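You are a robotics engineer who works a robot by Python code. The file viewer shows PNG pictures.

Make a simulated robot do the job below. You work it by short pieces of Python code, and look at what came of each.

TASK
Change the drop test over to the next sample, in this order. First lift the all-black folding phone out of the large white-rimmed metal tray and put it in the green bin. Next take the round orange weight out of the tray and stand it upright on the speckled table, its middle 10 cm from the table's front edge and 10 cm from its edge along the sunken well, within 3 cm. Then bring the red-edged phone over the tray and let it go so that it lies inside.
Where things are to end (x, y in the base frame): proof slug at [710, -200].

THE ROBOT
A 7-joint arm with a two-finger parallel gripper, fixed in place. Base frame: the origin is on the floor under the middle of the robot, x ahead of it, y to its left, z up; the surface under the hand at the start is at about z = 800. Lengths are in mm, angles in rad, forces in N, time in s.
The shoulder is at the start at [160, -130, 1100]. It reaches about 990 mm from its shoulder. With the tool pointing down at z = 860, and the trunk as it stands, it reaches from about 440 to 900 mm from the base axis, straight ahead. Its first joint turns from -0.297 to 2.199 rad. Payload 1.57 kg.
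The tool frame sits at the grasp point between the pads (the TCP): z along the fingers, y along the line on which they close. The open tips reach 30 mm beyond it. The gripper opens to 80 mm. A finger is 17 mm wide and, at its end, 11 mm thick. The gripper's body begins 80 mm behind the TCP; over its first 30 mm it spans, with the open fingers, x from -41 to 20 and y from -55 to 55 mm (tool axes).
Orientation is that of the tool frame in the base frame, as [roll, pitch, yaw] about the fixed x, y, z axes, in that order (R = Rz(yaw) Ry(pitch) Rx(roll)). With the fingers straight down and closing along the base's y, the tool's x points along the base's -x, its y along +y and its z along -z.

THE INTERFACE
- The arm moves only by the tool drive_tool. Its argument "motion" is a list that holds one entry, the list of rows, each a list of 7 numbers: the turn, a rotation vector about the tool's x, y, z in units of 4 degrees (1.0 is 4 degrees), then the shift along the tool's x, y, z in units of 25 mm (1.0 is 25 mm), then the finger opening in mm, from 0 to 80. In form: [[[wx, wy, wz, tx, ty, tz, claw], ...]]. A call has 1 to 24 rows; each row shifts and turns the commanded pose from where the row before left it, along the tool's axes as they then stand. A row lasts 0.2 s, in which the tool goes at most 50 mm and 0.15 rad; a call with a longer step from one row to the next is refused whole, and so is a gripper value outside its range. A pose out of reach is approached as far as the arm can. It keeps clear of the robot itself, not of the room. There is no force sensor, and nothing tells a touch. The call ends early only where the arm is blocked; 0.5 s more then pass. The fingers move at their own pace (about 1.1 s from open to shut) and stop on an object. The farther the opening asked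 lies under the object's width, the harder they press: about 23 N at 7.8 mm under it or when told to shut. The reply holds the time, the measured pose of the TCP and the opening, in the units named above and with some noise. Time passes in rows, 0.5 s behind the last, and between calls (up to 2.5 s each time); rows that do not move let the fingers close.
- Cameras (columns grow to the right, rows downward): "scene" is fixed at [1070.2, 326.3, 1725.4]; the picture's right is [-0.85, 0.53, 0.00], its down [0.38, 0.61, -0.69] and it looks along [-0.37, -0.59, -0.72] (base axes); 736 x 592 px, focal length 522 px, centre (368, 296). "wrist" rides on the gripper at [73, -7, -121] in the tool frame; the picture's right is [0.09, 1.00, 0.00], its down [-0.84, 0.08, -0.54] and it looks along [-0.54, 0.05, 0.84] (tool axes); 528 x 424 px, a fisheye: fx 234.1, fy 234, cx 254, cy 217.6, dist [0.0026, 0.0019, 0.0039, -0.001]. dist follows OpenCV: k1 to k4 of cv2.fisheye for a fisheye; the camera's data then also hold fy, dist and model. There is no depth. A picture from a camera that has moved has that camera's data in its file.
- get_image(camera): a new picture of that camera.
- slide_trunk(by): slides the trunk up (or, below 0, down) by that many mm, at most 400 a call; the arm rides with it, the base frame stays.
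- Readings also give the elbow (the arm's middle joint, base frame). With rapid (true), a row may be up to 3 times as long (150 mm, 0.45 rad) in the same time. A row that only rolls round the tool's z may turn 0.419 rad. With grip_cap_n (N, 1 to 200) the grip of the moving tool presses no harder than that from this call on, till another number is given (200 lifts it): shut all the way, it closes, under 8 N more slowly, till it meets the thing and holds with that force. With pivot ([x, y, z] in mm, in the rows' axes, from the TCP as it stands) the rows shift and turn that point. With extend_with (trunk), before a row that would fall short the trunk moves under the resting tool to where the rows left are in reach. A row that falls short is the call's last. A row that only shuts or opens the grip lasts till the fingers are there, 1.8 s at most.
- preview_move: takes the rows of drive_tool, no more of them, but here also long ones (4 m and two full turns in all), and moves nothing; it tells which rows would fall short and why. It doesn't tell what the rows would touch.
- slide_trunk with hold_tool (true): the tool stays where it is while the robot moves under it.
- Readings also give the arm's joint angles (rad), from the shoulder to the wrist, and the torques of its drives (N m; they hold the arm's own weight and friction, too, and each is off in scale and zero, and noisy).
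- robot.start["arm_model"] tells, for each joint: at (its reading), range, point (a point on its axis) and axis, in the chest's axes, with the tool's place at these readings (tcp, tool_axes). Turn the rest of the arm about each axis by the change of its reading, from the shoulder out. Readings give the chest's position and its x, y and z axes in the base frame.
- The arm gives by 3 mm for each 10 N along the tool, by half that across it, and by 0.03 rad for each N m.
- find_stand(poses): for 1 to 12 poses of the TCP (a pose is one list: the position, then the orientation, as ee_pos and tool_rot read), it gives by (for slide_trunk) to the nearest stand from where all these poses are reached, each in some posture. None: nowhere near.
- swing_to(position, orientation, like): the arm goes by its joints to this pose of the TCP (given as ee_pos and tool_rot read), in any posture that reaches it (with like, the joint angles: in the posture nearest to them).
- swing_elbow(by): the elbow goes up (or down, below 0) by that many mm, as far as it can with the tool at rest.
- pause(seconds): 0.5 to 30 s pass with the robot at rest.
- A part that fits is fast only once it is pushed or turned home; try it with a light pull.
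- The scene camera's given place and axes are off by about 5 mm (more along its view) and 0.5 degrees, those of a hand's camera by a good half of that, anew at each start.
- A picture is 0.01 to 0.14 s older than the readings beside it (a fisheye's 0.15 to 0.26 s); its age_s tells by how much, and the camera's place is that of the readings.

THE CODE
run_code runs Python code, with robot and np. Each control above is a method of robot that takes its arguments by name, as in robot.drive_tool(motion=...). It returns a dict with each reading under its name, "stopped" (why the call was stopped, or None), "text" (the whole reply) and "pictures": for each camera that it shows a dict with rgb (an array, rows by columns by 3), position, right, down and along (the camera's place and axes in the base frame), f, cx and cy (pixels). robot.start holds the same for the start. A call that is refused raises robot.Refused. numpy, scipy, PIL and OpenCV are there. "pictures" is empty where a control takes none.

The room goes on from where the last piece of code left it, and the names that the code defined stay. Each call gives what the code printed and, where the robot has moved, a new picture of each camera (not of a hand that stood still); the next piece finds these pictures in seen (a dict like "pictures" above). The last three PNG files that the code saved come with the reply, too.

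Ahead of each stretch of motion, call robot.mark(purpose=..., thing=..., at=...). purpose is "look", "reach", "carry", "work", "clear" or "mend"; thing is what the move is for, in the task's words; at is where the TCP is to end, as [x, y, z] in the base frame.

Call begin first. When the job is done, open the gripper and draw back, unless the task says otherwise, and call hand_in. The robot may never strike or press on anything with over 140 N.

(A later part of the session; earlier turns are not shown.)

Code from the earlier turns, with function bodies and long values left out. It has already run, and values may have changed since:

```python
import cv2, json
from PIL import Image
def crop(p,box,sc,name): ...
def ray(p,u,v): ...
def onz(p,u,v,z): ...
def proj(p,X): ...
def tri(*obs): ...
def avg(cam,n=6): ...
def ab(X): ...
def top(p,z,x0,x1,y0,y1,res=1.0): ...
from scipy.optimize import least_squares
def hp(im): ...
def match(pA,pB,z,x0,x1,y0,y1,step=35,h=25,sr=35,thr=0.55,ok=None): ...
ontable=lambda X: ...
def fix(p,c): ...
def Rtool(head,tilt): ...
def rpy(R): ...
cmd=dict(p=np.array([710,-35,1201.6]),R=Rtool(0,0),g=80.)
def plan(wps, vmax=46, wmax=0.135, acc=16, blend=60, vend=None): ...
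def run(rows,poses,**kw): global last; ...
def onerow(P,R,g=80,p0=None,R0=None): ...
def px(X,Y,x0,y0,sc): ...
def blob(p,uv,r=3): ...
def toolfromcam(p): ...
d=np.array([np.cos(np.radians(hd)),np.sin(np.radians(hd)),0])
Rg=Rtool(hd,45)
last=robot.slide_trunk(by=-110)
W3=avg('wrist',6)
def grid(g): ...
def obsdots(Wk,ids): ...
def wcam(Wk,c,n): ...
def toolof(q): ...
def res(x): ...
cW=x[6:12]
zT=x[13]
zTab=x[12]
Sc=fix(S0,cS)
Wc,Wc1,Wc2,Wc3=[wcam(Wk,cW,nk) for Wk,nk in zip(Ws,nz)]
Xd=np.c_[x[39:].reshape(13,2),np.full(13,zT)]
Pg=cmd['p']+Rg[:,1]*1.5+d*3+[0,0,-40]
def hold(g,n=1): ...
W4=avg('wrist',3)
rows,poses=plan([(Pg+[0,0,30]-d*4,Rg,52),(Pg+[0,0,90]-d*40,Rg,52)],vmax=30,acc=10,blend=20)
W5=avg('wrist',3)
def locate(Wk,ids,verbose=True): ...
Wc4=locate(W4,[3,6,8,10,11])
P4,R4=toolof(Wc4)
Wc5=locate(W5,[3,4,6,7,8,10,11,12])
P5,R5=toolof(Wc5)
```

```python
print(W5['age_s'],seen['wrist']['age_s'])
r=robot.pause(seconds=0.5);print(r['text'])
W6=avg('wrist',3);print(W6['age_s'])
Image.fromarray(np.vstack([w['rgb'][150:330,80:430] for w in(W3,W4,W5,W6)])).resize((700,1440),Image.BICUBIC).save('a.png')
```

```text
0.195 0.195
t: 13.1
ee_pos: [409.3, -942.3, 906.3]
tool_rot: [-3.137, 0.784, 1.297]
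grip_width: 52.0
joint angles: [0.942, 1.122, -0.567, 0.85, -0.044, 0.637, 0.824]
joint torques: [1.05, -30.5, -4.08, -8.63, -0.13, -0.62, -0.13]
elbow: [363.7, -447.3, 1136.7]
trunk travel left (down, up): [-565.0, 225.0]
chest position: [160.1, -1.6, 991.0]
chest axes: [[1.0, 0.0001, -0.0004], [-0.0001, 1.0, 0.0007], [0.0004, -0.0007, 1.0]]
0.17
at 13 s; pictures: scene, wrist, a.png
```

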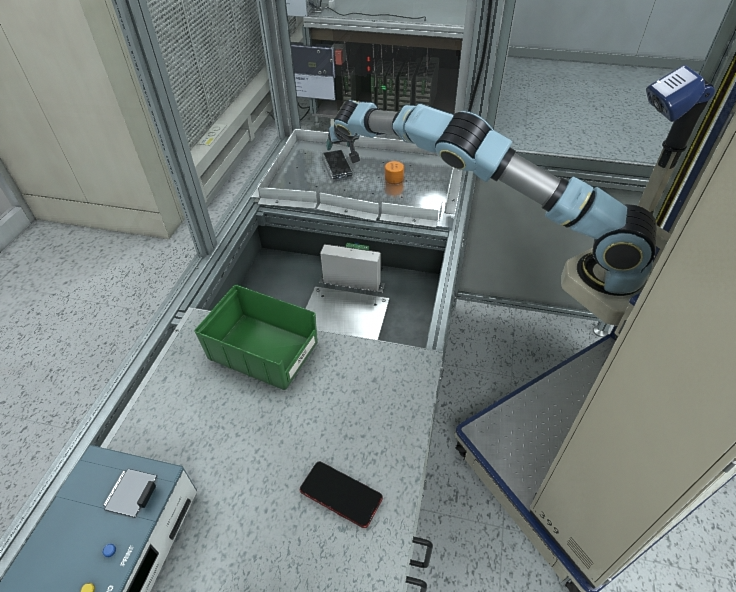

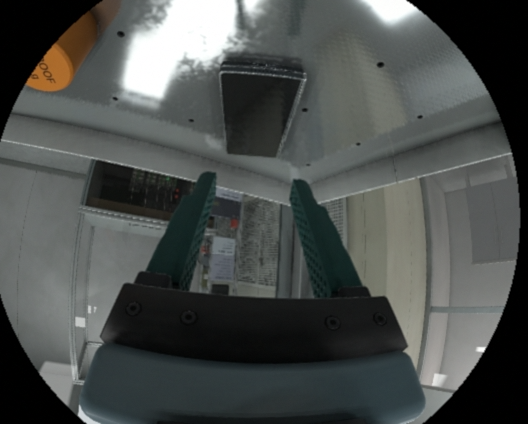

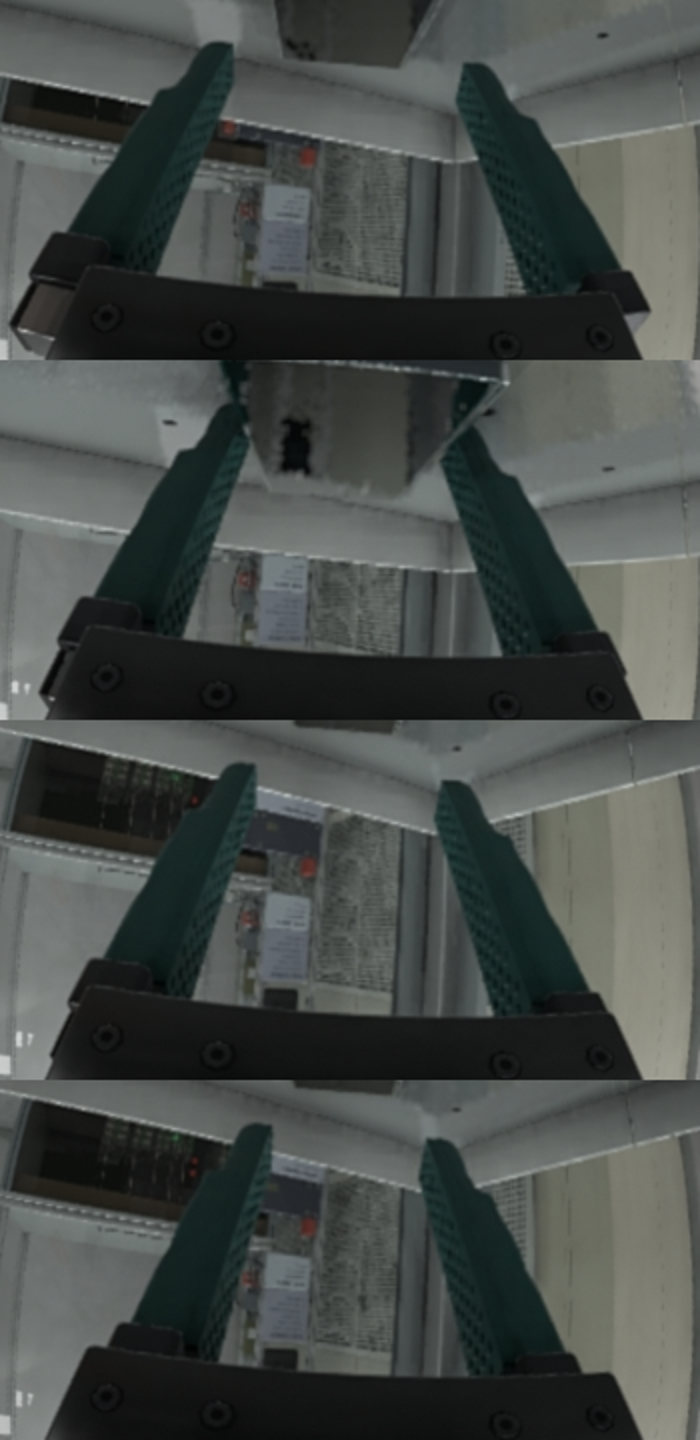

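```python
for r_ in rows: print([repr(round(v,3)) for v in r_[:6]],repr(r_[6]))
print(cmd['g'])
print(last['text'][:400]); print([k for k in last])
```

```text
['-0.0', '-0.0', '-0.0', '-0.184', '-0.0', '-0.241'] 52.0
['0.0', '0.0', '0.0', '-0.367', '0.0', '-0.543'] 52.0
['0.0', '0.0', '0.0', '-0.374', '-0.0', '-0.934'] 52.0
['0.0', '0.0', '0.0', '-0.251', '0.0', '-1.002'] 52.0
['-0.0', '-0.0', '-0.0', '-0.164', '-0.0', '-0.655'] 52.0
['0.0', '0.0', '0.0', '-0.075', '0.0', '-0.301'] 52.0
52.0
t: 12.6
ee_pos: [409.4, -942.2, 906.6]
tool_rot: [-3.137, 0.784, 1.297]
grip_width: 52.0
joint angles: [0.941, 1.122, -0.565, 0.85, -0.044, 0.637, 0.822]
joint torques: [1.2, -30.41, -4.55, -8.84, -0.15, -0.55, -0.08]
elbow: [363.7, -447.3, 1136.7]
joints allow a turn about the tool's z of: [2.618, -4.189]
trunk travel left (down, up): [-565.0, 225.0]
chest position: [160.1, -1.6, 991.0]
chest axe
['stopped', 'text', 't', 'ee_pos', 'tool_rot', 'grip_width', 'joint angles', 'joint torques', 'elbow', "joints allow a turn about the tool's z of", 'trunk travel left (down, up)', 'chest position', 'chest axes', 'pictures']
at 13 s; pictures: none, as the robot has not moved
```

```python
print('far-left',tri((Wc1,*px(183,835,215,120,12)),(Wc3,*px(252,990,190,55,8)),(Wc4,*px(362,803,170,115,8)),(Wc2,*px(464,204,0,0,2))))
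print('far-right',tri((Wc1,*px(545,860,215,120,12)),(Wc3,*px(720,1032,190,55,8)),(Wc2,*px(561,211,0,0,2))))
print('near-left',tri((Wc1,*px(180,255,215,120,12)),(Wc3,*px(140,245,190,55,8)),(Wc2,*px(463,6,0,0,2))))
Wc6=locate(W6,[3,4,6,7,8,10,11,12]);P6,R6=toolof(Wc6);print(P6,cmd['p'])
crop(W6,(200,45,330,170),9,'a.png')
```

```text
far-left (array([  337. , -1068. ,   801.4]), [0.1, 0.3, 0.2, 0.1])
far-right (array([  397.8, -1081.3,   803.1]), [0.3, 0.2, 0.4])
near-left (array([ 375.4, -933.3,  802. ]), [0.6, 0.5, 0.2])
locate [-0.25, -1.58, -1.46, -0.06, 0.04, 0.03] cost 4.1
[ 408.  -943.1  905.7] [ 409.5 -942.1  906.4]
at 13 s; pictures: a.png
```

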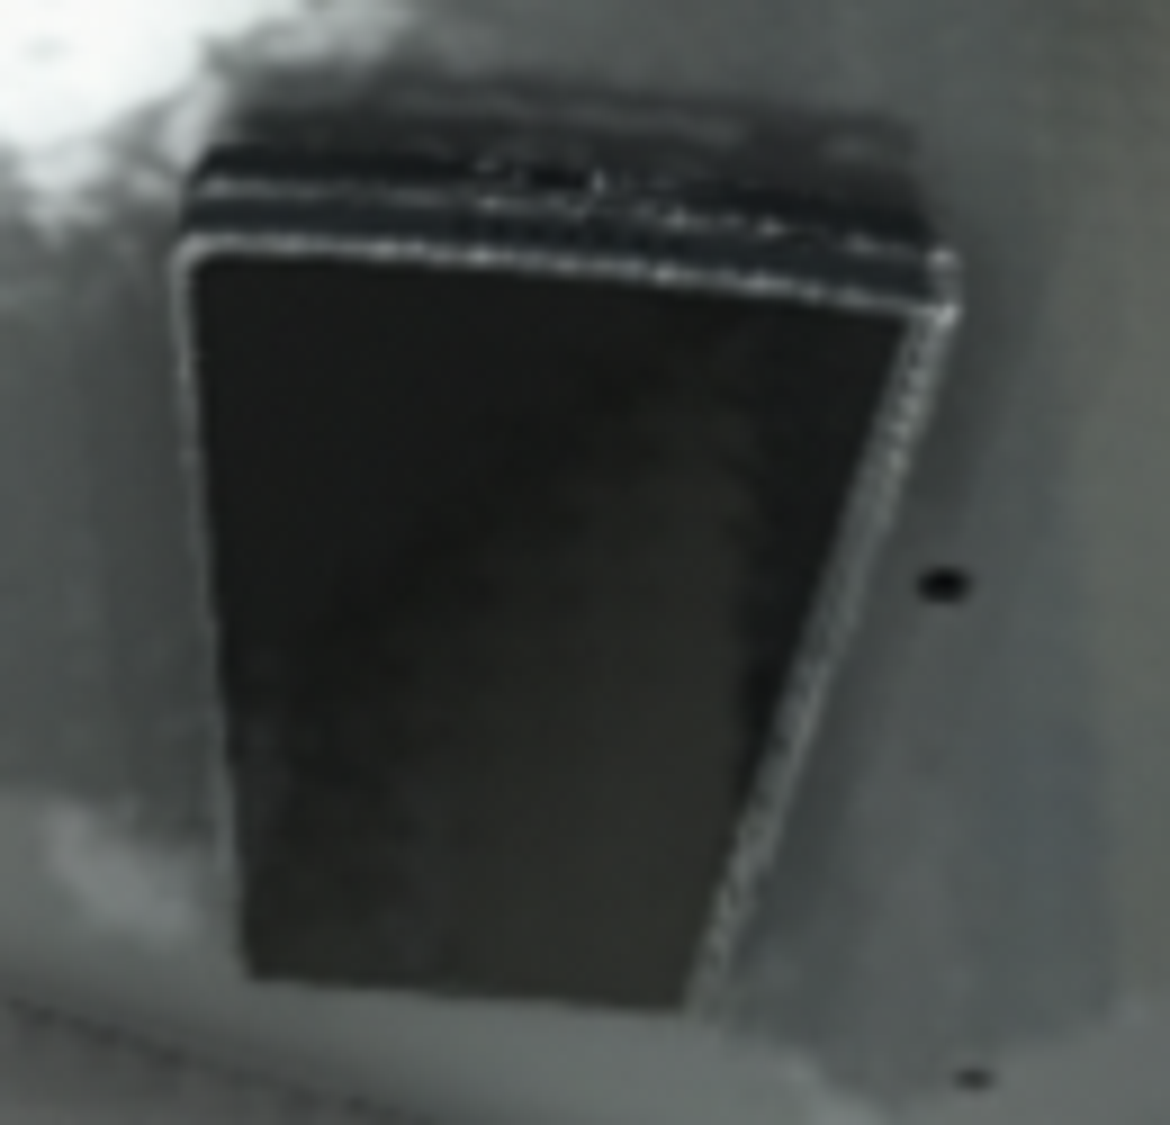

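```python
hd=-105.7;d=np.array([np.cos(np.radians(hd)),np.sin(np.radians(hd)),0]);Rg=Rtool(hd,48)
Pg=np.array([391.8,-1003.8,788.5])+d*1-Rg@[7.4,0,30];print(Pg,np.linalg.norm(Pg-225*Rg[:,2]-[160,-130,990]))
rows,poses=plan([(Pg+[0,0,38],Rg,80,30),(Pg,Rg,80,14)],acc=9,blend=15)
for r_ in rows: r_[6]=80.
print(len(rows),robot.preview_move(motion=[rows])['text'])
robot.mark(purpose='mend',thing='all-black folding phone',at=Pg.round().tolist())
def grip(rows,poses,g):
    p,R,g0=poses[-1]
    return rows+[[0,0,0,0,0,0.002,g0],[0,0,0,0,0,0,float(g)]],poses+[(p,R,g0),(p,R,float(g))]
run(*grip(rows,poses,0))
W7=avg('wrist',3);Wc7=locate(W7,[3,6,8,10,11]);P7,R7=toolof(Wc7);print(P7,'corner over floor',(P7+R7@[7.4,0,30])[2]-zT)
def bright(Wk,box,sc,name,k=1.8):
    im=Image.fromarray(np.clip(Wk['rgb'].astype(float)*k,0,255).astype(np.uint8)).crop(box);im.resize((im.width*sc,im.height*sc),Image.BICUBIC).save(name)
bright(W7,(170,105,350,225),8,'a.png')
```

```text
[ 396.2 -988.1  814.1] 752.2057474209391
8 every row is in reach
t 16.1 pos [396.1, -988.9, 816.2] err [-0.1 -0.8  2.1] rot err deg [-0.1 -0.2  0. ] grip 67.7
q [1.037, 1.379, -0.595, 0.572, -0.044, 0.609, 0.901] tau [0.28, -28.22, -2.76, -5.73, 0.24, -0.48, -0.01] elbow [343.9, -488.3, 1036.9] chest [160.0, -1.4, 991.0]
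code12:6: RuntimeWarning: invalid value encountered in scalar divide
  q=np.array([u+(d*xx).sum()/d.sum(),v+(d*yy).sum()/d.sum()])
locate [0.6, -1.3, -1.66, -0.42, 0.2, -0.39] cost 34.5
[ 395.9 -989.9  815.1] corner over floor 1.5167568543434982
at 16 s; pictures: scene, wrist, a.png
```

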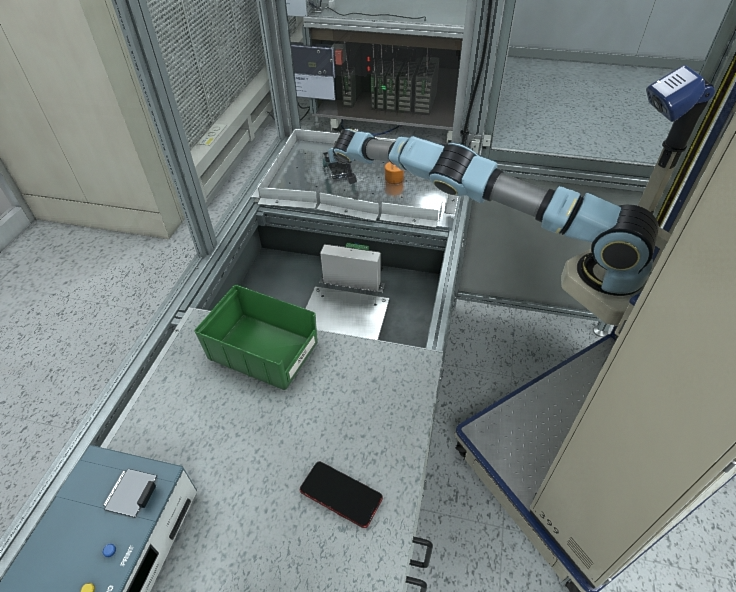

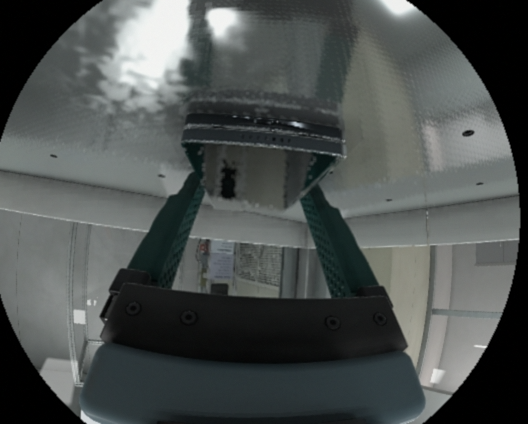

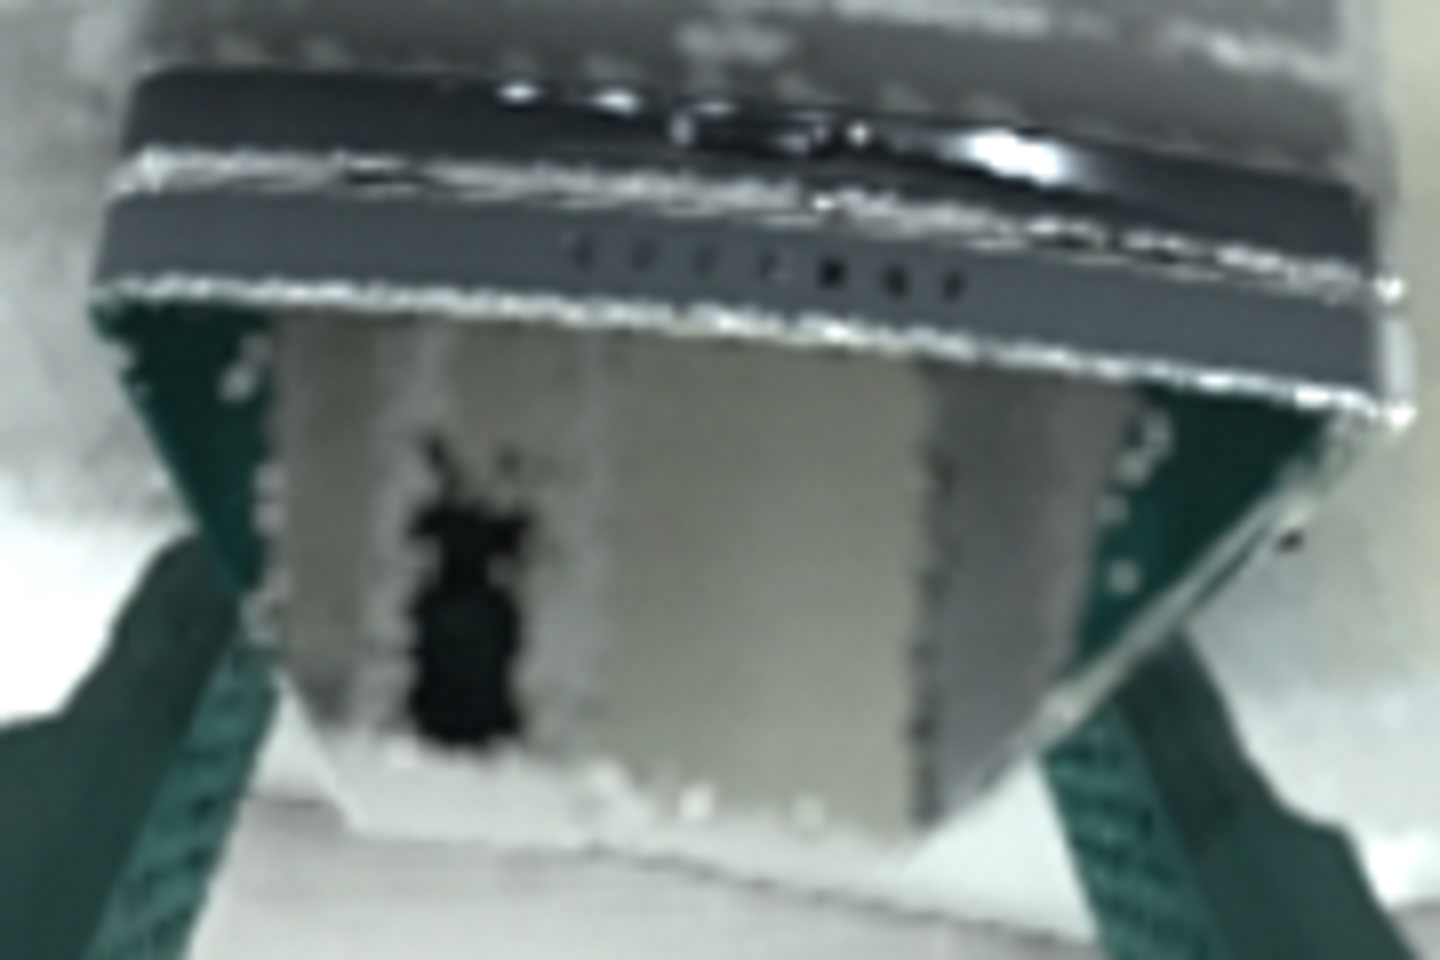

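```python
robot.mark(purpose='carry',thing='all-black folding phone',at=[901,-412,833])
rows,poses=plan([(Pg+[0,0,22],Rg,0)],vmax=6,acc=4);print(len(rows))
run(rows,poses)
W8=avg('wrist',3);bright(W8,(170,85,350,225),7,'a.png');print(W8['age_s'])
```

```text
5
t 17.6 pos [396.9, -989.2, 834.9] err [ 0.7 -1.1 -1.2] rot err deg [-0.  -0.1  0. ] grip 67.7
q [1.044, 1.356, -0.586, 0.559, -0.04, 0.641, 0.88] tau [0.62, -35.27, -4.51, -9.2, -0.47, -0.95, -0.12] elbow [343.8, -488.4, 1041.9] chest [160.2, -1.7, 991.0]
0.178
at 18 s; pictures: scene, wrist, a.png
```

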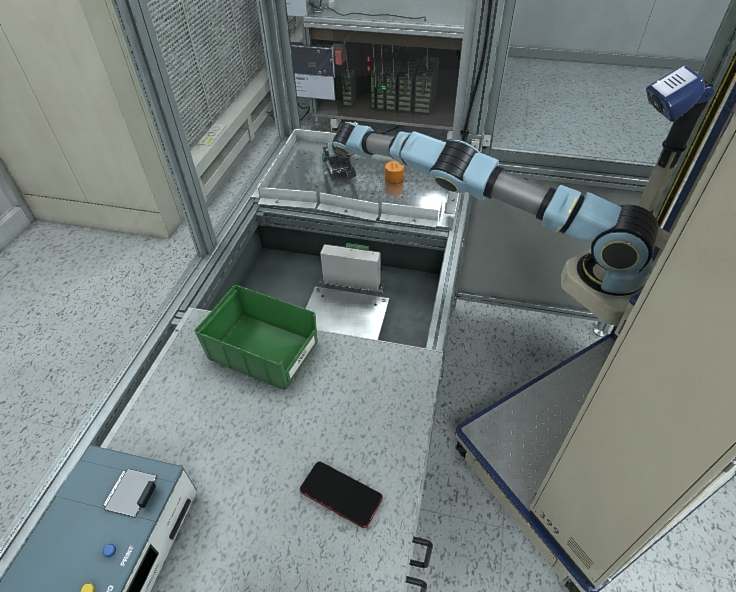

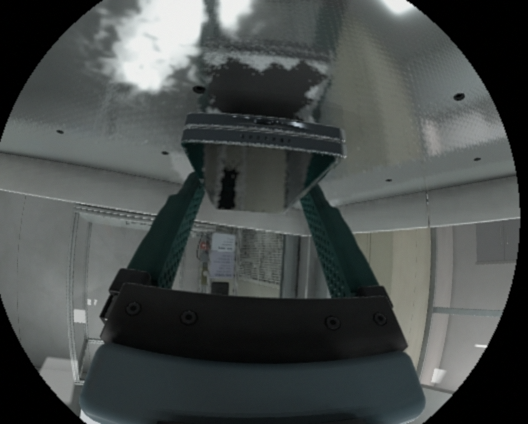

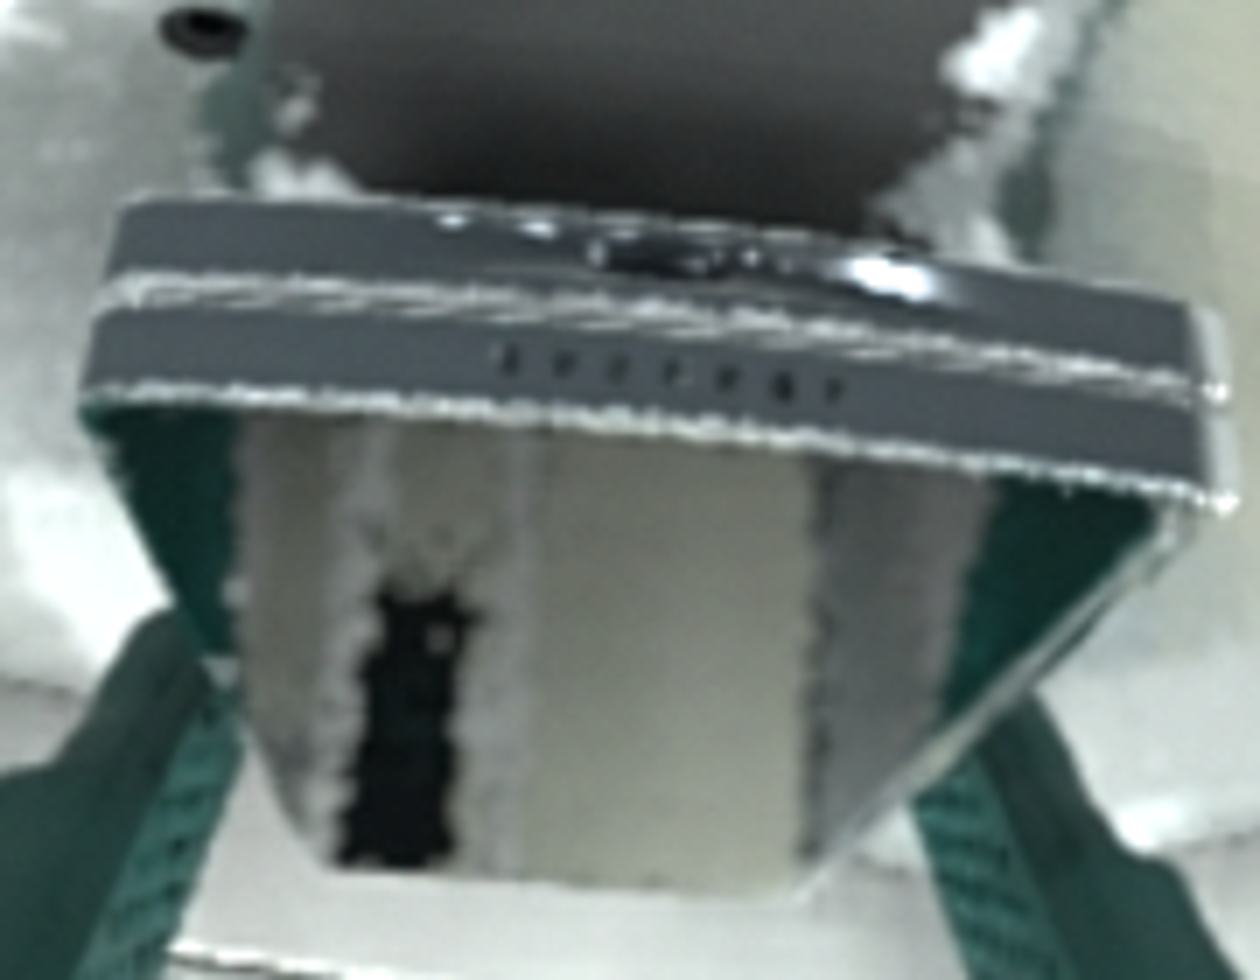

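```python
rows,poses=plan([(Pg+[0,0,60]-d*8,Rg,0),(Pg+[0,0,130]-d*70,Rtool(hd+3,48),0)],vmax=24,acc=7,blend=25);print(len(rows),robot.preview_move(motion=[rows])['text'])
run(rows,poses)
W9=avg('wrist',3);bright(W9,(170,85,350,225),7,'a.png')
```

```text
9 every row is in reach
t 19.8 pos [413.3, -921.4, 944.5] err [-1.9 -0.7  0.4] rot err deg [ 0.  -0.2  0.2] grip 67.7
q [0.867, 1.002, -0.599, 1.038, -0.075, 0.515, 0.805] tau [0.68, -31.1, -5.44, -9.34, -0.28, -1.04, -0.09] elbow [372.2, -415.3, 1181.9] chest [160.2, -1.6, 991.0]
at 20 s; pictures: scene, wrist, a.png
```

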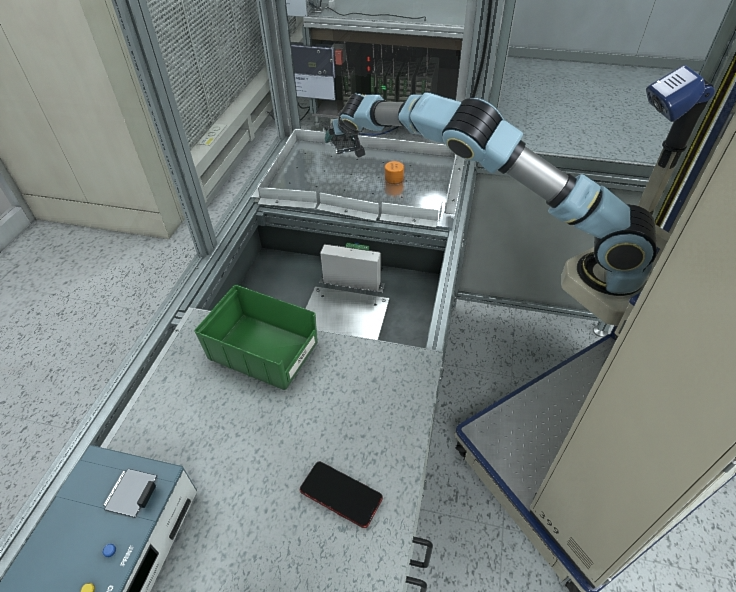

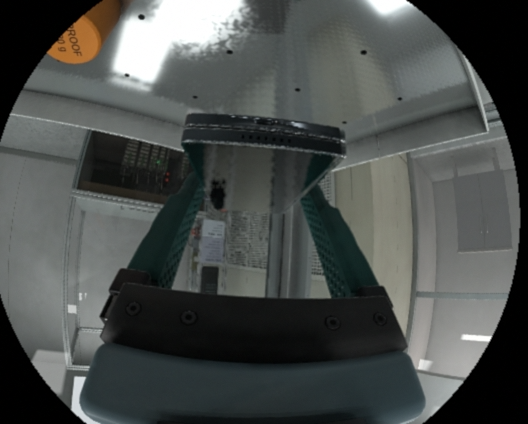

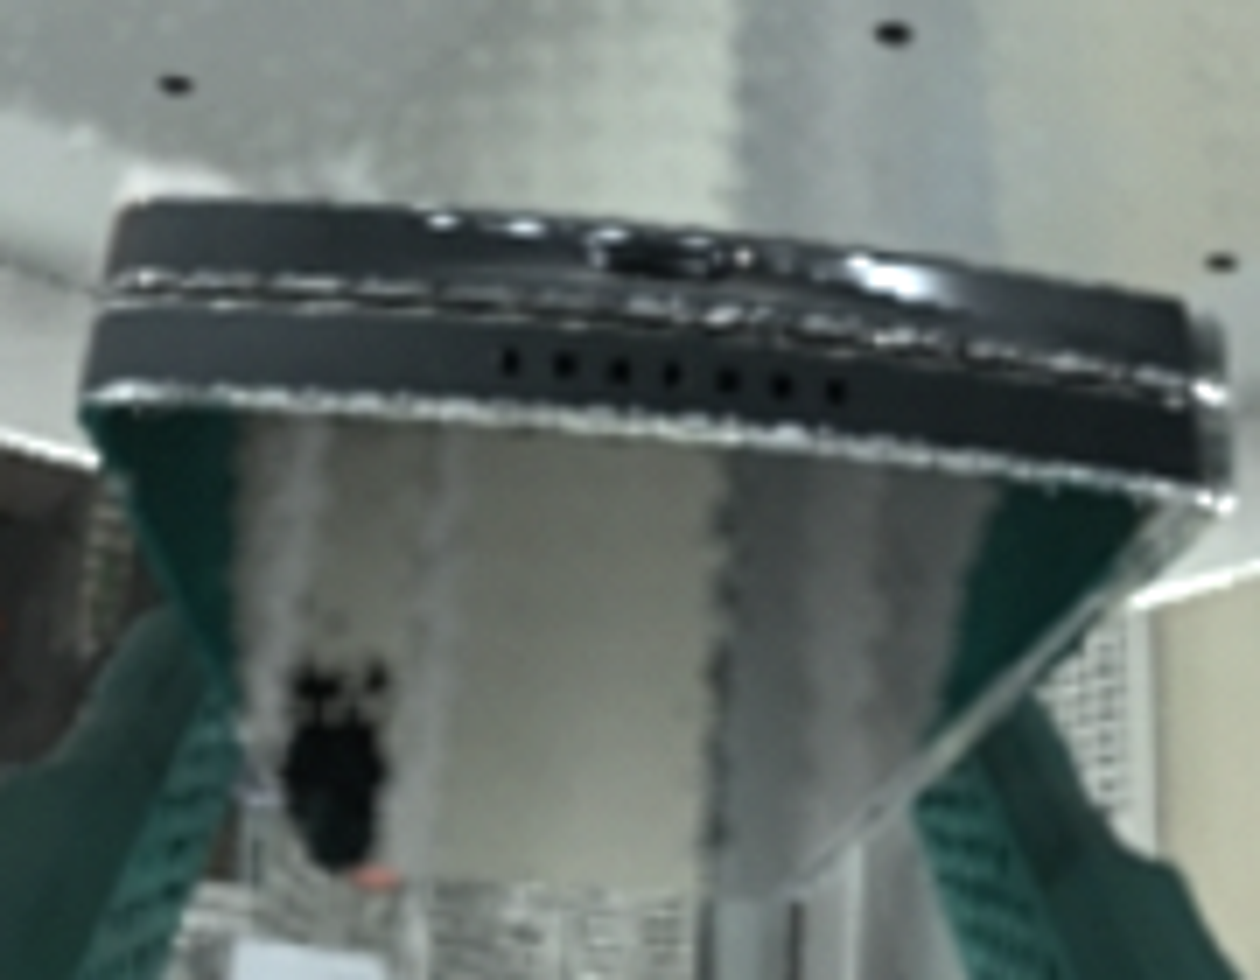

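```python
bs=lambda X,Y:px(X,Y,185,275,8);bw=lambda X,Y:px(X,Y,45,135,8)
cs=[tri((Sc,*bs(*a)),(Wc,*bw(*b))) for a,b in[((408,80),(92,523)),((78,445),(355,835)),((752,715),(697,595)),((1038,300),(395,192))]];print(cs)
ft=[onz(Wc,*bw(560,105),zTab),onz(Wc,*bw(805,435),zTab),onz(Sc,*bs(797,915),zTab),onz(Sc,*bs(183,668),zTab)];print(ft)
c4=np.array([c[0] for c in cs]);Bf=(ft[0]+ft[1])/2;Bb=(c4[0]+c4[1])/2;print(Bf,Bb,c4.mean(0),np.degrees(np.arctan2(*(c4[0]+c4[1]-c4[2]-c4[3])[1::-1])),np.degrees(np.arctan2(*(Bb-Bf)[1::-1])))
hb=-56.3;ub=np.array([np.cos(np.radians(hb)),np.sin(np.radians(hb)),0])
Cb=Bf+ub*100+[1,1,0];Cb[2]=0
Rh=Rtool(hb,46);Ph=Cb+[0,0,935]-Rh@[7.4,0,30];print(Ph)
rows,poses=plan([([600,-760,975],Rtool(-85,48),0),(Ph,Rh,0)],vmax=38,acc=7,blend=80);print(len(rows),robot.preview_move(motion=[rows[:24]])['text'])
```

```text
[(array([ 902.1, -547.4,  900. ]), [0.9, 0.9]), (array([1024.9, -469.9,  897.3]), [1.2, 1.2]), (array([ 913.2, -298.3,  897.6]), [0.5, 0.5]), (array([ 790.3, -380.2,  897.2]), [0.9, 0.9])]
[array([ 796.4, -382.8,  797.5]), array([ 911.7, -305. ,  797.5]), array([ 911.4, -306.6,  797.5]), array([1020.9, -472.3,  797.5])]
[ 854.  -343.9  797.5] [ 963.5 -508.6  898.7] [ 907.6 -423.9  898.1] -56.58387333459235 -56.38558533396438
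[ 901.4 -412.5  961.2]
24 every row is in reach
at 20 s; pictures: scene, wrist
```

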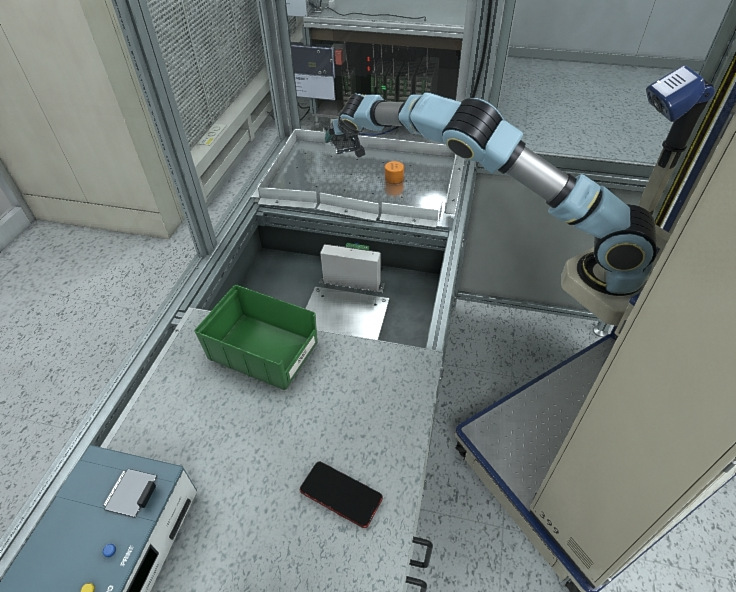

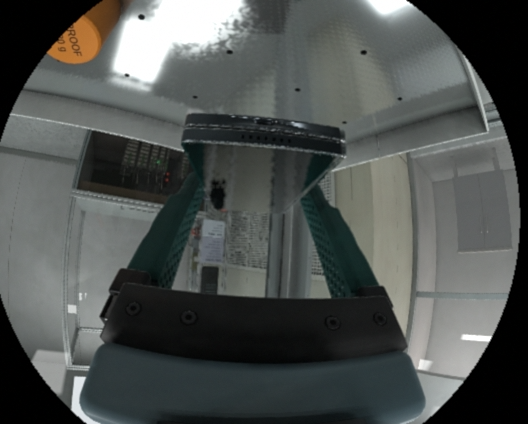

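```python
run(rows,poses)
W10=avg('wrist',3);S10=avg('scene',2)
Wq=fix(W10,cW);im=cv2.resize(np.clip(W10['rgb']*1.3,0,255).astype(np.uint8),None,fx=2.5,fy=2.5,interpolation=cv2.INTER_CUBIC)
for X in list(c4)+ft[:2]: cv2.circle(im,tuple(((proj(Wq,X)[0]+.5)*2.5).astype(int).tolist()),4,(255,0,0),-1)
Image.fromarray(im).save('a.png');crop(S10,(170,200,420,410),5,'b.png')
```

```text
t 25.6 pos [901.1, -414.9, 961.1] err [-0.3 -2.4 -0.1] rot err deg [ 0.3  0.2 -0. ] grip 67.7
q [-0.072, 0.916, -0.595, 1.147, -0.168, 0.578, 0.925] tau [1.07, -30.17, -5.07, -9.59, -0.28, -0.85, -0.15] elbow [500.7, -132.1, 1211.2] chest [161.1, 1.4, 990.4]
at 26 s; pictures: scene, wrist, a.png, b.png
```

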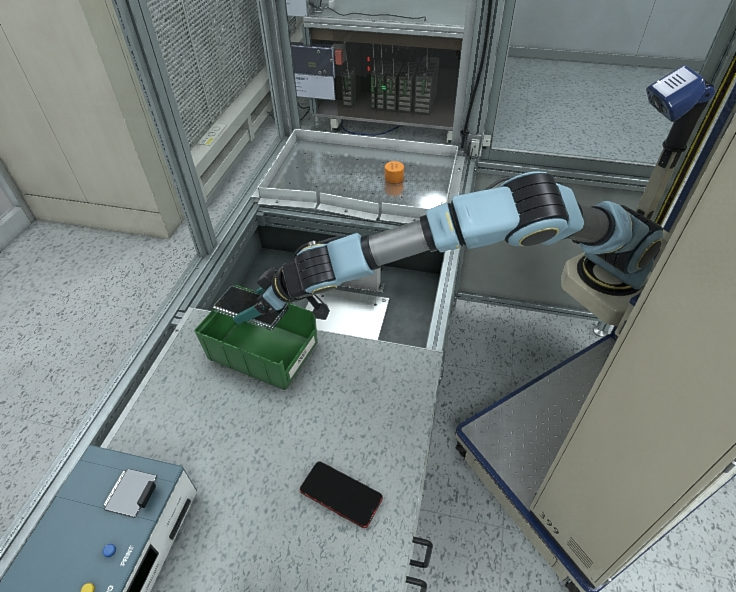

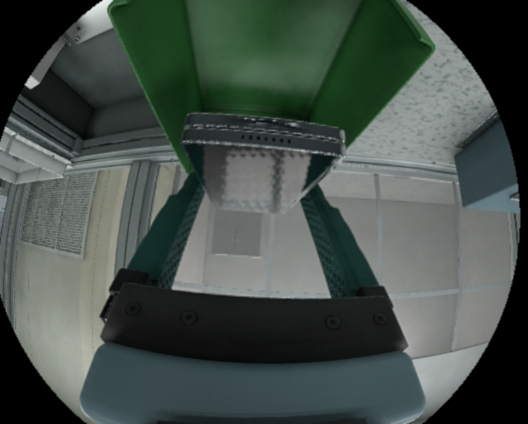

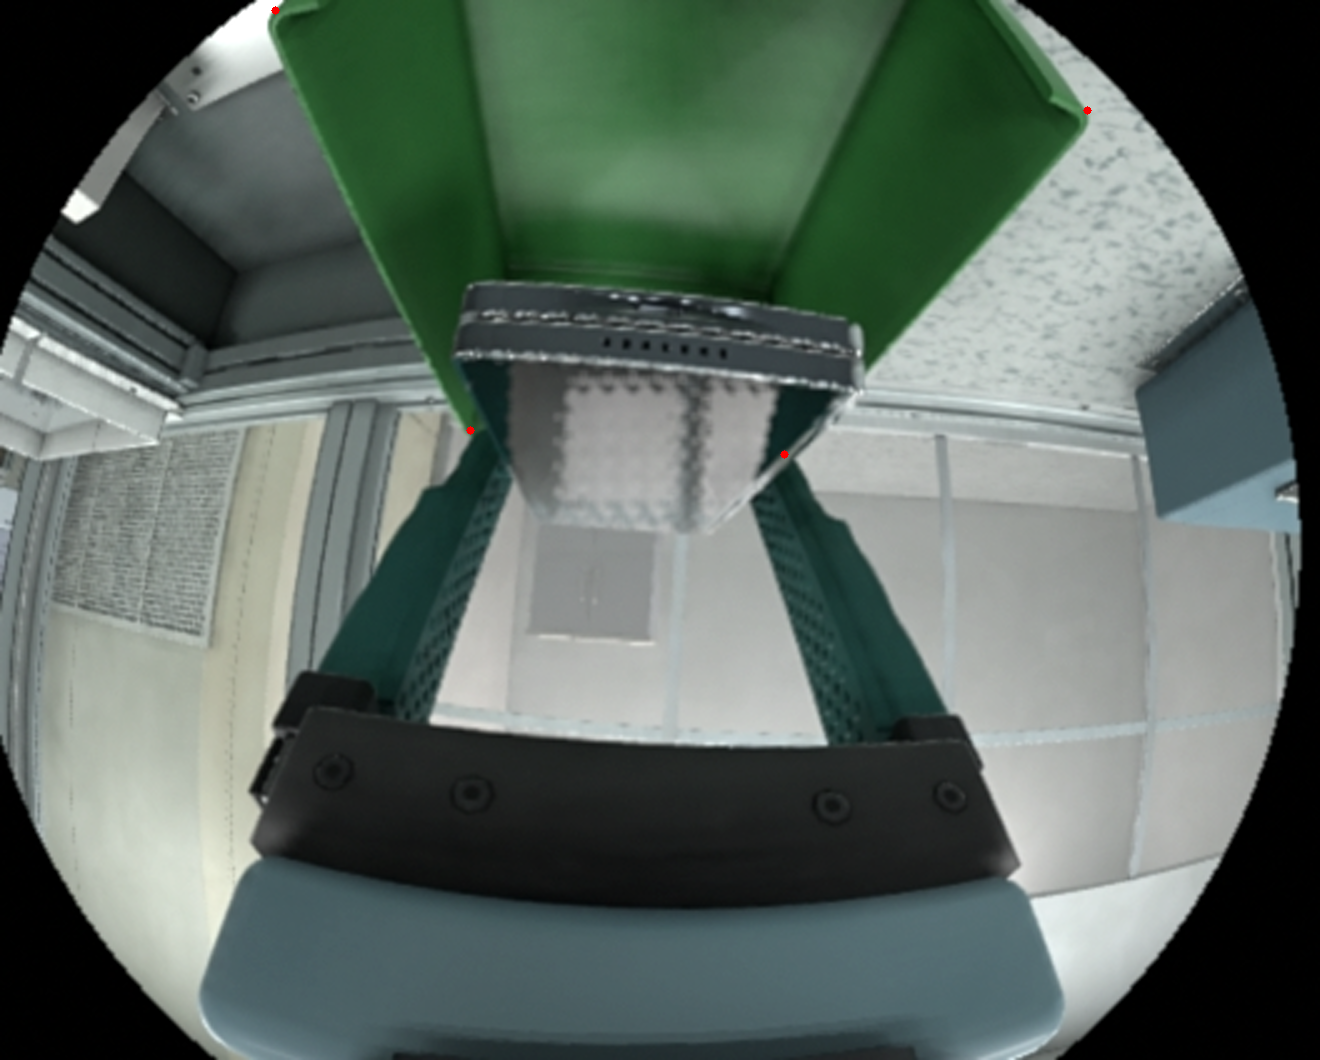

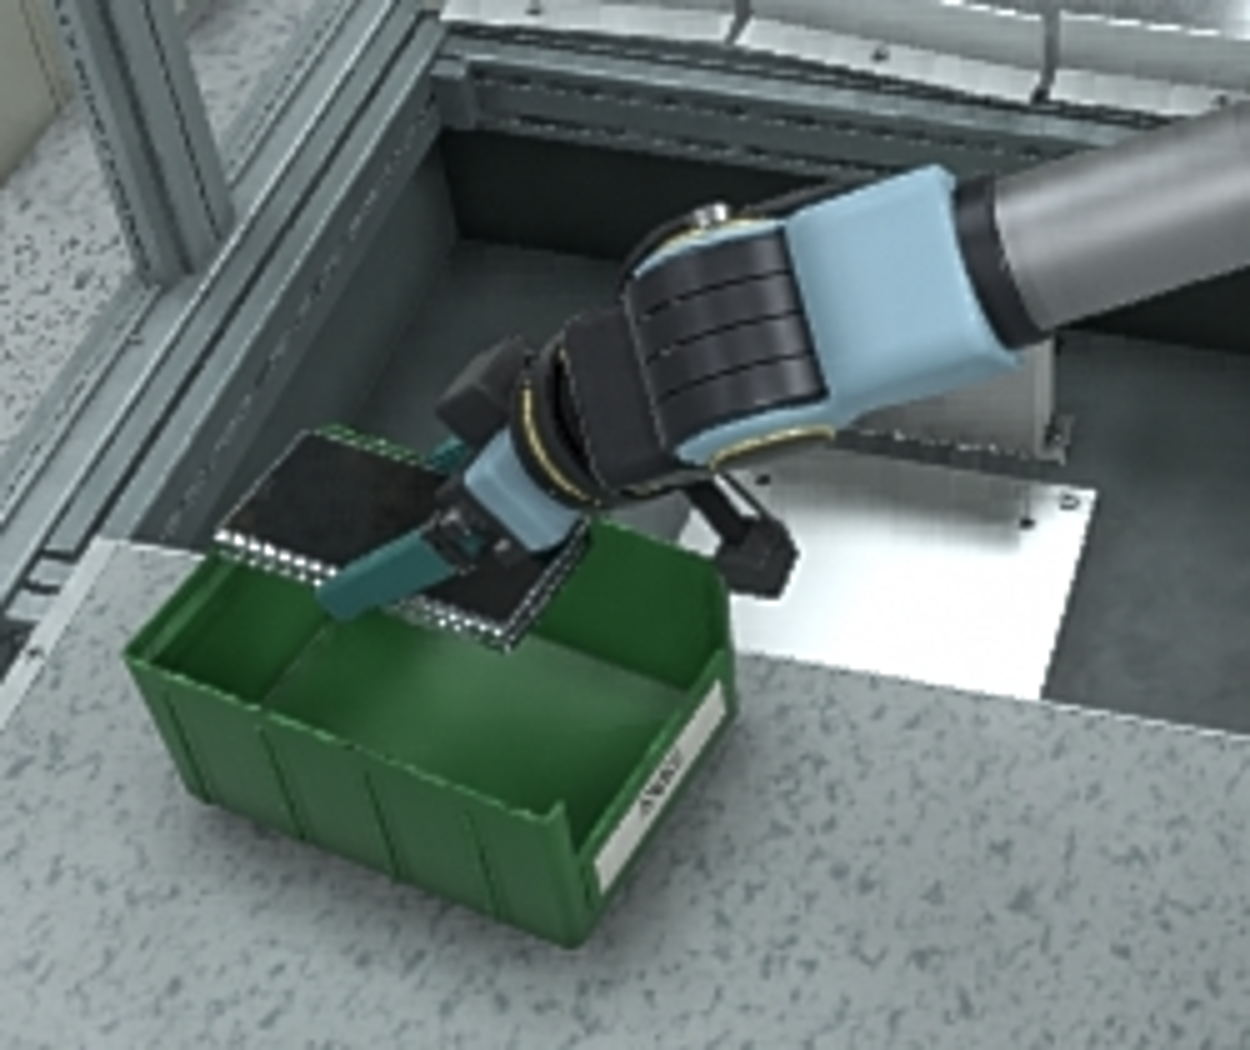

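```python
P10,R10=toolof(Wq);w25=lambda X,Y:px(X,Y,0,0,2.5)
for n,q in dict(earL=(318,5),earR=(1052,100),cornL=(271,25),cornR=(1086,122)).items():
    X=onz(Wq,*w25(*q),898);print(n,X,'lat',(X-P10)@R10[:,1],'u',(X-Bf)@ub)
print('floor corner',tri((Sc,*bs(468,312)),(Wq,*w25(503,272)),(Wc,*bw(250,410))),tri((Wq,*w25(775,290)),(Wc,*bw(460,672))))
for z in(800,803,806):
    print(z,[round((onz(Wq,*w25(*q),z)-P10)@R10[:,1],1) for q in[(467,0),(497,200),(905,0),(812,200)]],(onz(Wq,*w25(640,272),z)-Bf)@ub,(onz(Sc,*bs(720,405),z)-P10)@R10[:,1])
```

```text
earL [ 798.1 -375.7  898. ] lat -64.14335783488967 u -4.654602612296819
earR [ 907. -304.  898.] lat 66.20150337361147 u -3.8451366759944294
cornL [ 790.4 -383.1  898. ] lat -74.69732717859675 u -2.7296465884025767
cornR [ 915.5 -299.5  898. ] lat 75.80027375432334 u -2.8590682540485517
floor corner (array([ 903.8, -542.4,  810.6]), [1.1, 2.7, 1.7]) (array([1002.2, -455. ,  823.9]), [1.5, 1.5])
800 [np.float64(-68.3), np.float64(-69.6), np.float64(70.5), np.float64(70.3)] 202.15326294347017 -72.65514637077942
803 [np.float64(-67.3), np.float64(-68.6), np.float64(69.3), np.float64(69.1)] 198.3052957742481 -70.64887704855674
806 [np.float64(-66.4), np.float64(-67.7), np.float64(68.1), np.float64(67.9)] 194.4573286050259 -68.64260772633418
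at 26 s; pictures: none, as the robot has not moved
```

```python
Rb=Rtool(hb,39);Cb2=Cb+R10[:,1]*0.5;Cb2[2]=0
Pm=Cb2+[0,0,835]-Rb@[7.4,0,30];Pb=Cb2+[0,0,808.5]-Rb@[7.4,0,30]
rows,poses=plan([(Pm,Rb,0,26),(Pb,Rb,0,9)],acc=8,blend=10);print(len(rows),Pb,robot.preview_move(motion=[rows])['text'])
robot.mark(purpose='carry',thing='all-black folding phone',at=Pb.round().tolist())
run(rows,poses)
W11=avg('wrist',2);bright(W11,(120,65,400,245),5,'a.png',2);crop(avg('scene',2),(170,250,370,410),6,'b.png')
```

```text
10 [ 903.7 -414.9  836.5] every row is in reach
t 28.0 pos [902.0, -416.2, 836.9] err [-1.7 -1.3  0.4] rot err deg [-0.  -0.5 -0. ] grip 67.6
q [0.0, 1.065, -0.506, 1.136, -0.11, 0.501, 0.916] tau [1.77, -29.76, -4.22, -7.63, 0.09, -0.4, -0.1] elbow [530.9, -148.0, 1157.6] chest [161.0, 1.4, 990.5]
at 28 s; pictures: scene, wrist, a.png, b.png
```

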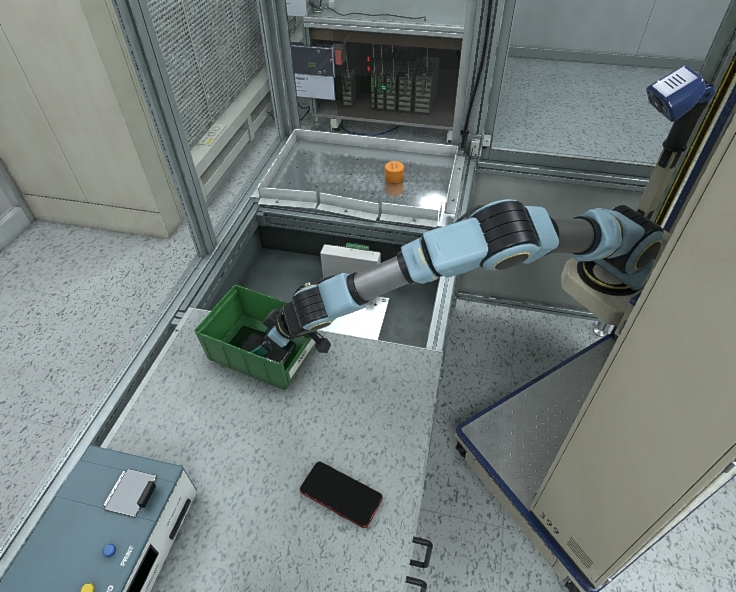

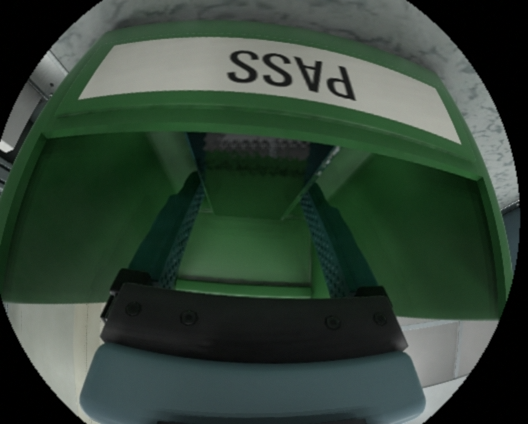

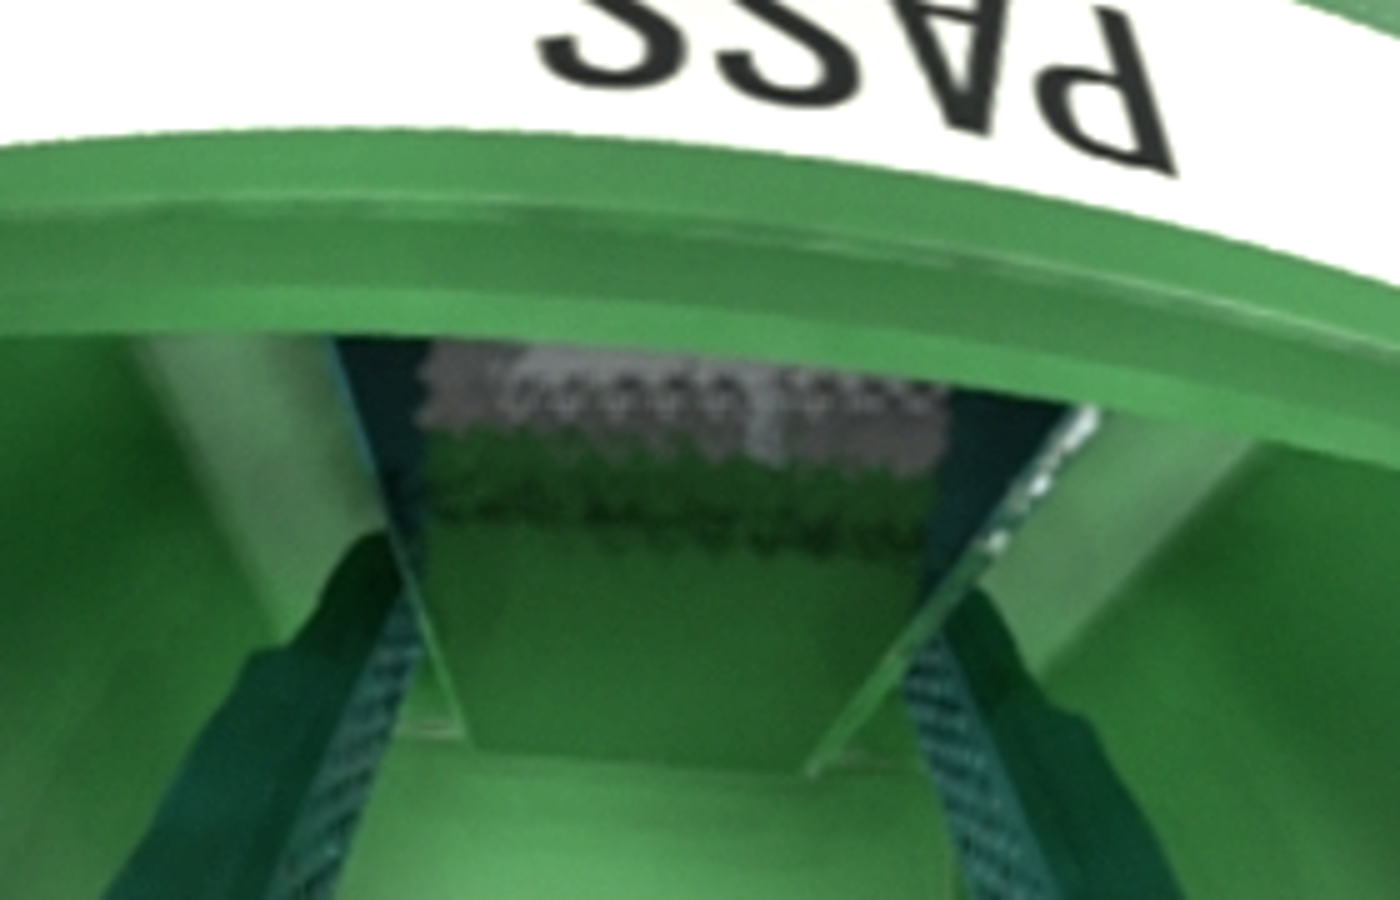

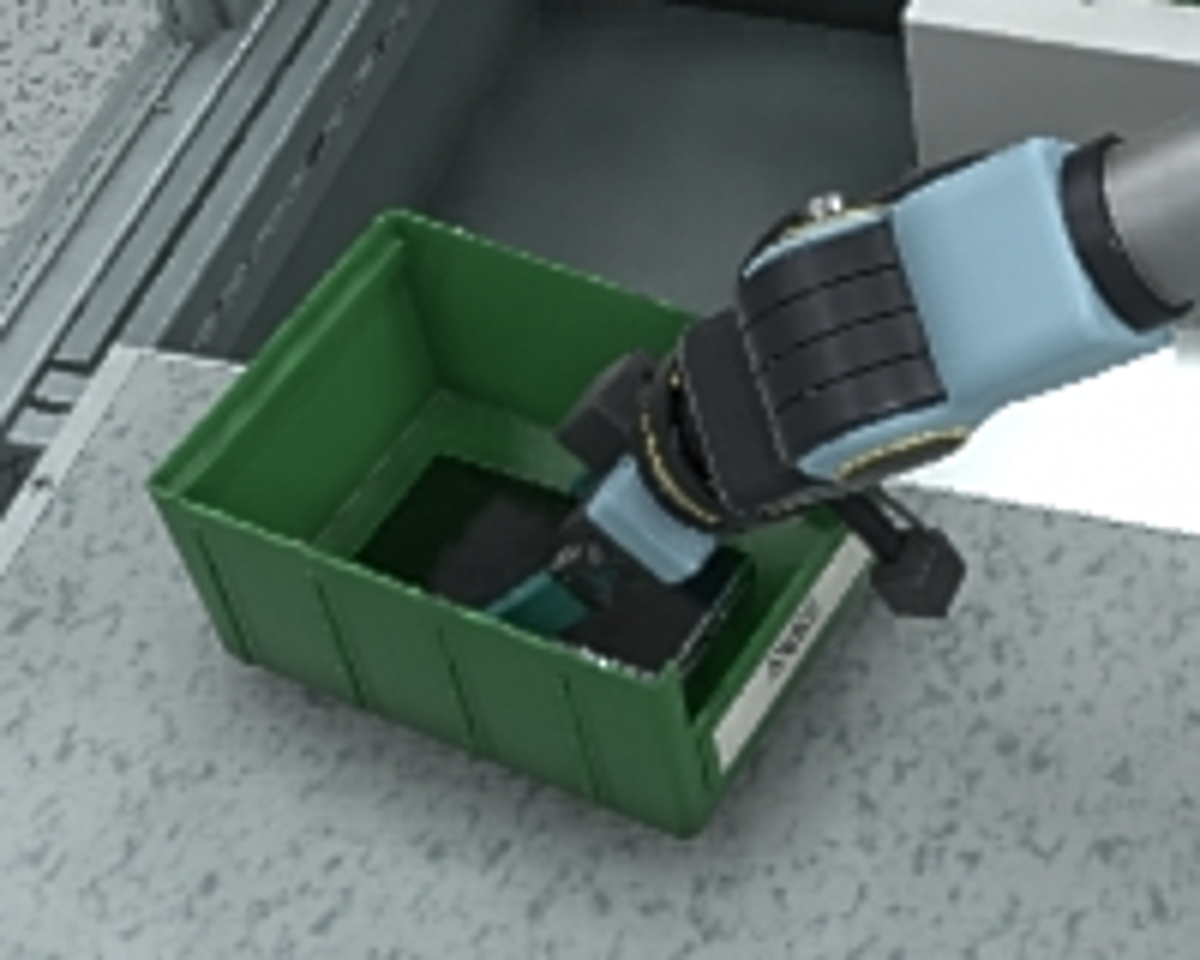

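```python
rows,poses=plan([(Pb-[0,0,5],Rb,0)],vmax=5,acc=8)
run(*grip(rows,poses,80))
robot.mark(purpose='clear',thing='all-black folding phone',at=[890,-400,955])
rows,poses=plan([(Pb+[0,0,70],Rb,80),([885,-405,960],Rtool(hb,34),80)],vmax=36,acc=14,blend=25);print(len(rows),robot.preview_move(motion=[rows])['text'])
run(rows,poses)
slug=tri((Sc,*px(866,279,250,120,6)),(Wc1,*px(134,409,110,20,4)));print(slug)
Image.fromarray(np.hstack([top(Wc1,zT+46,180,380,-940,-740,0.3),top(Sc,zT+46,180,380,-940,-740,0.3)])).save('a.png')
```

```text
t 29.1 pos [902.4, -416.8, 833.3] err [-1.3 -1.9  1.8] rot err deg [ 0.1 -0.1 -0.1] grip 79.5
q [0.005, 1.07, -0.499, 1.131, -0.106, 0.506, 0.911] tau [2.36, -26.69, -3.39, -6.24, 0.29, 0.17, -0.06] elbow [531.2, -151.4, 1157.8] chest [160.9, 1.5, 990.5]
6 every row is in reach
t 31.4 pos [885.2, -406.8, 957.2] err [ 0.2 -1.8 -2.8] rot err deg [-0.1 -0.1 -0. ] grip 80.3
q [0.051, 0.878, -0.428, 1.073, -0.08, 0.771, 0.771] tau [1.32, -27.81, -3.3, -9.37, -0.04, -0.5, -0.12] elbow [492.1, -162.0, 1224.0] chest [161.0, 1.4, 990.4]
(array([ 278.7, -839.5,  834.5]), [0.8, 0.8])
at 31 s; pictures: scene, wrist, a.png
```

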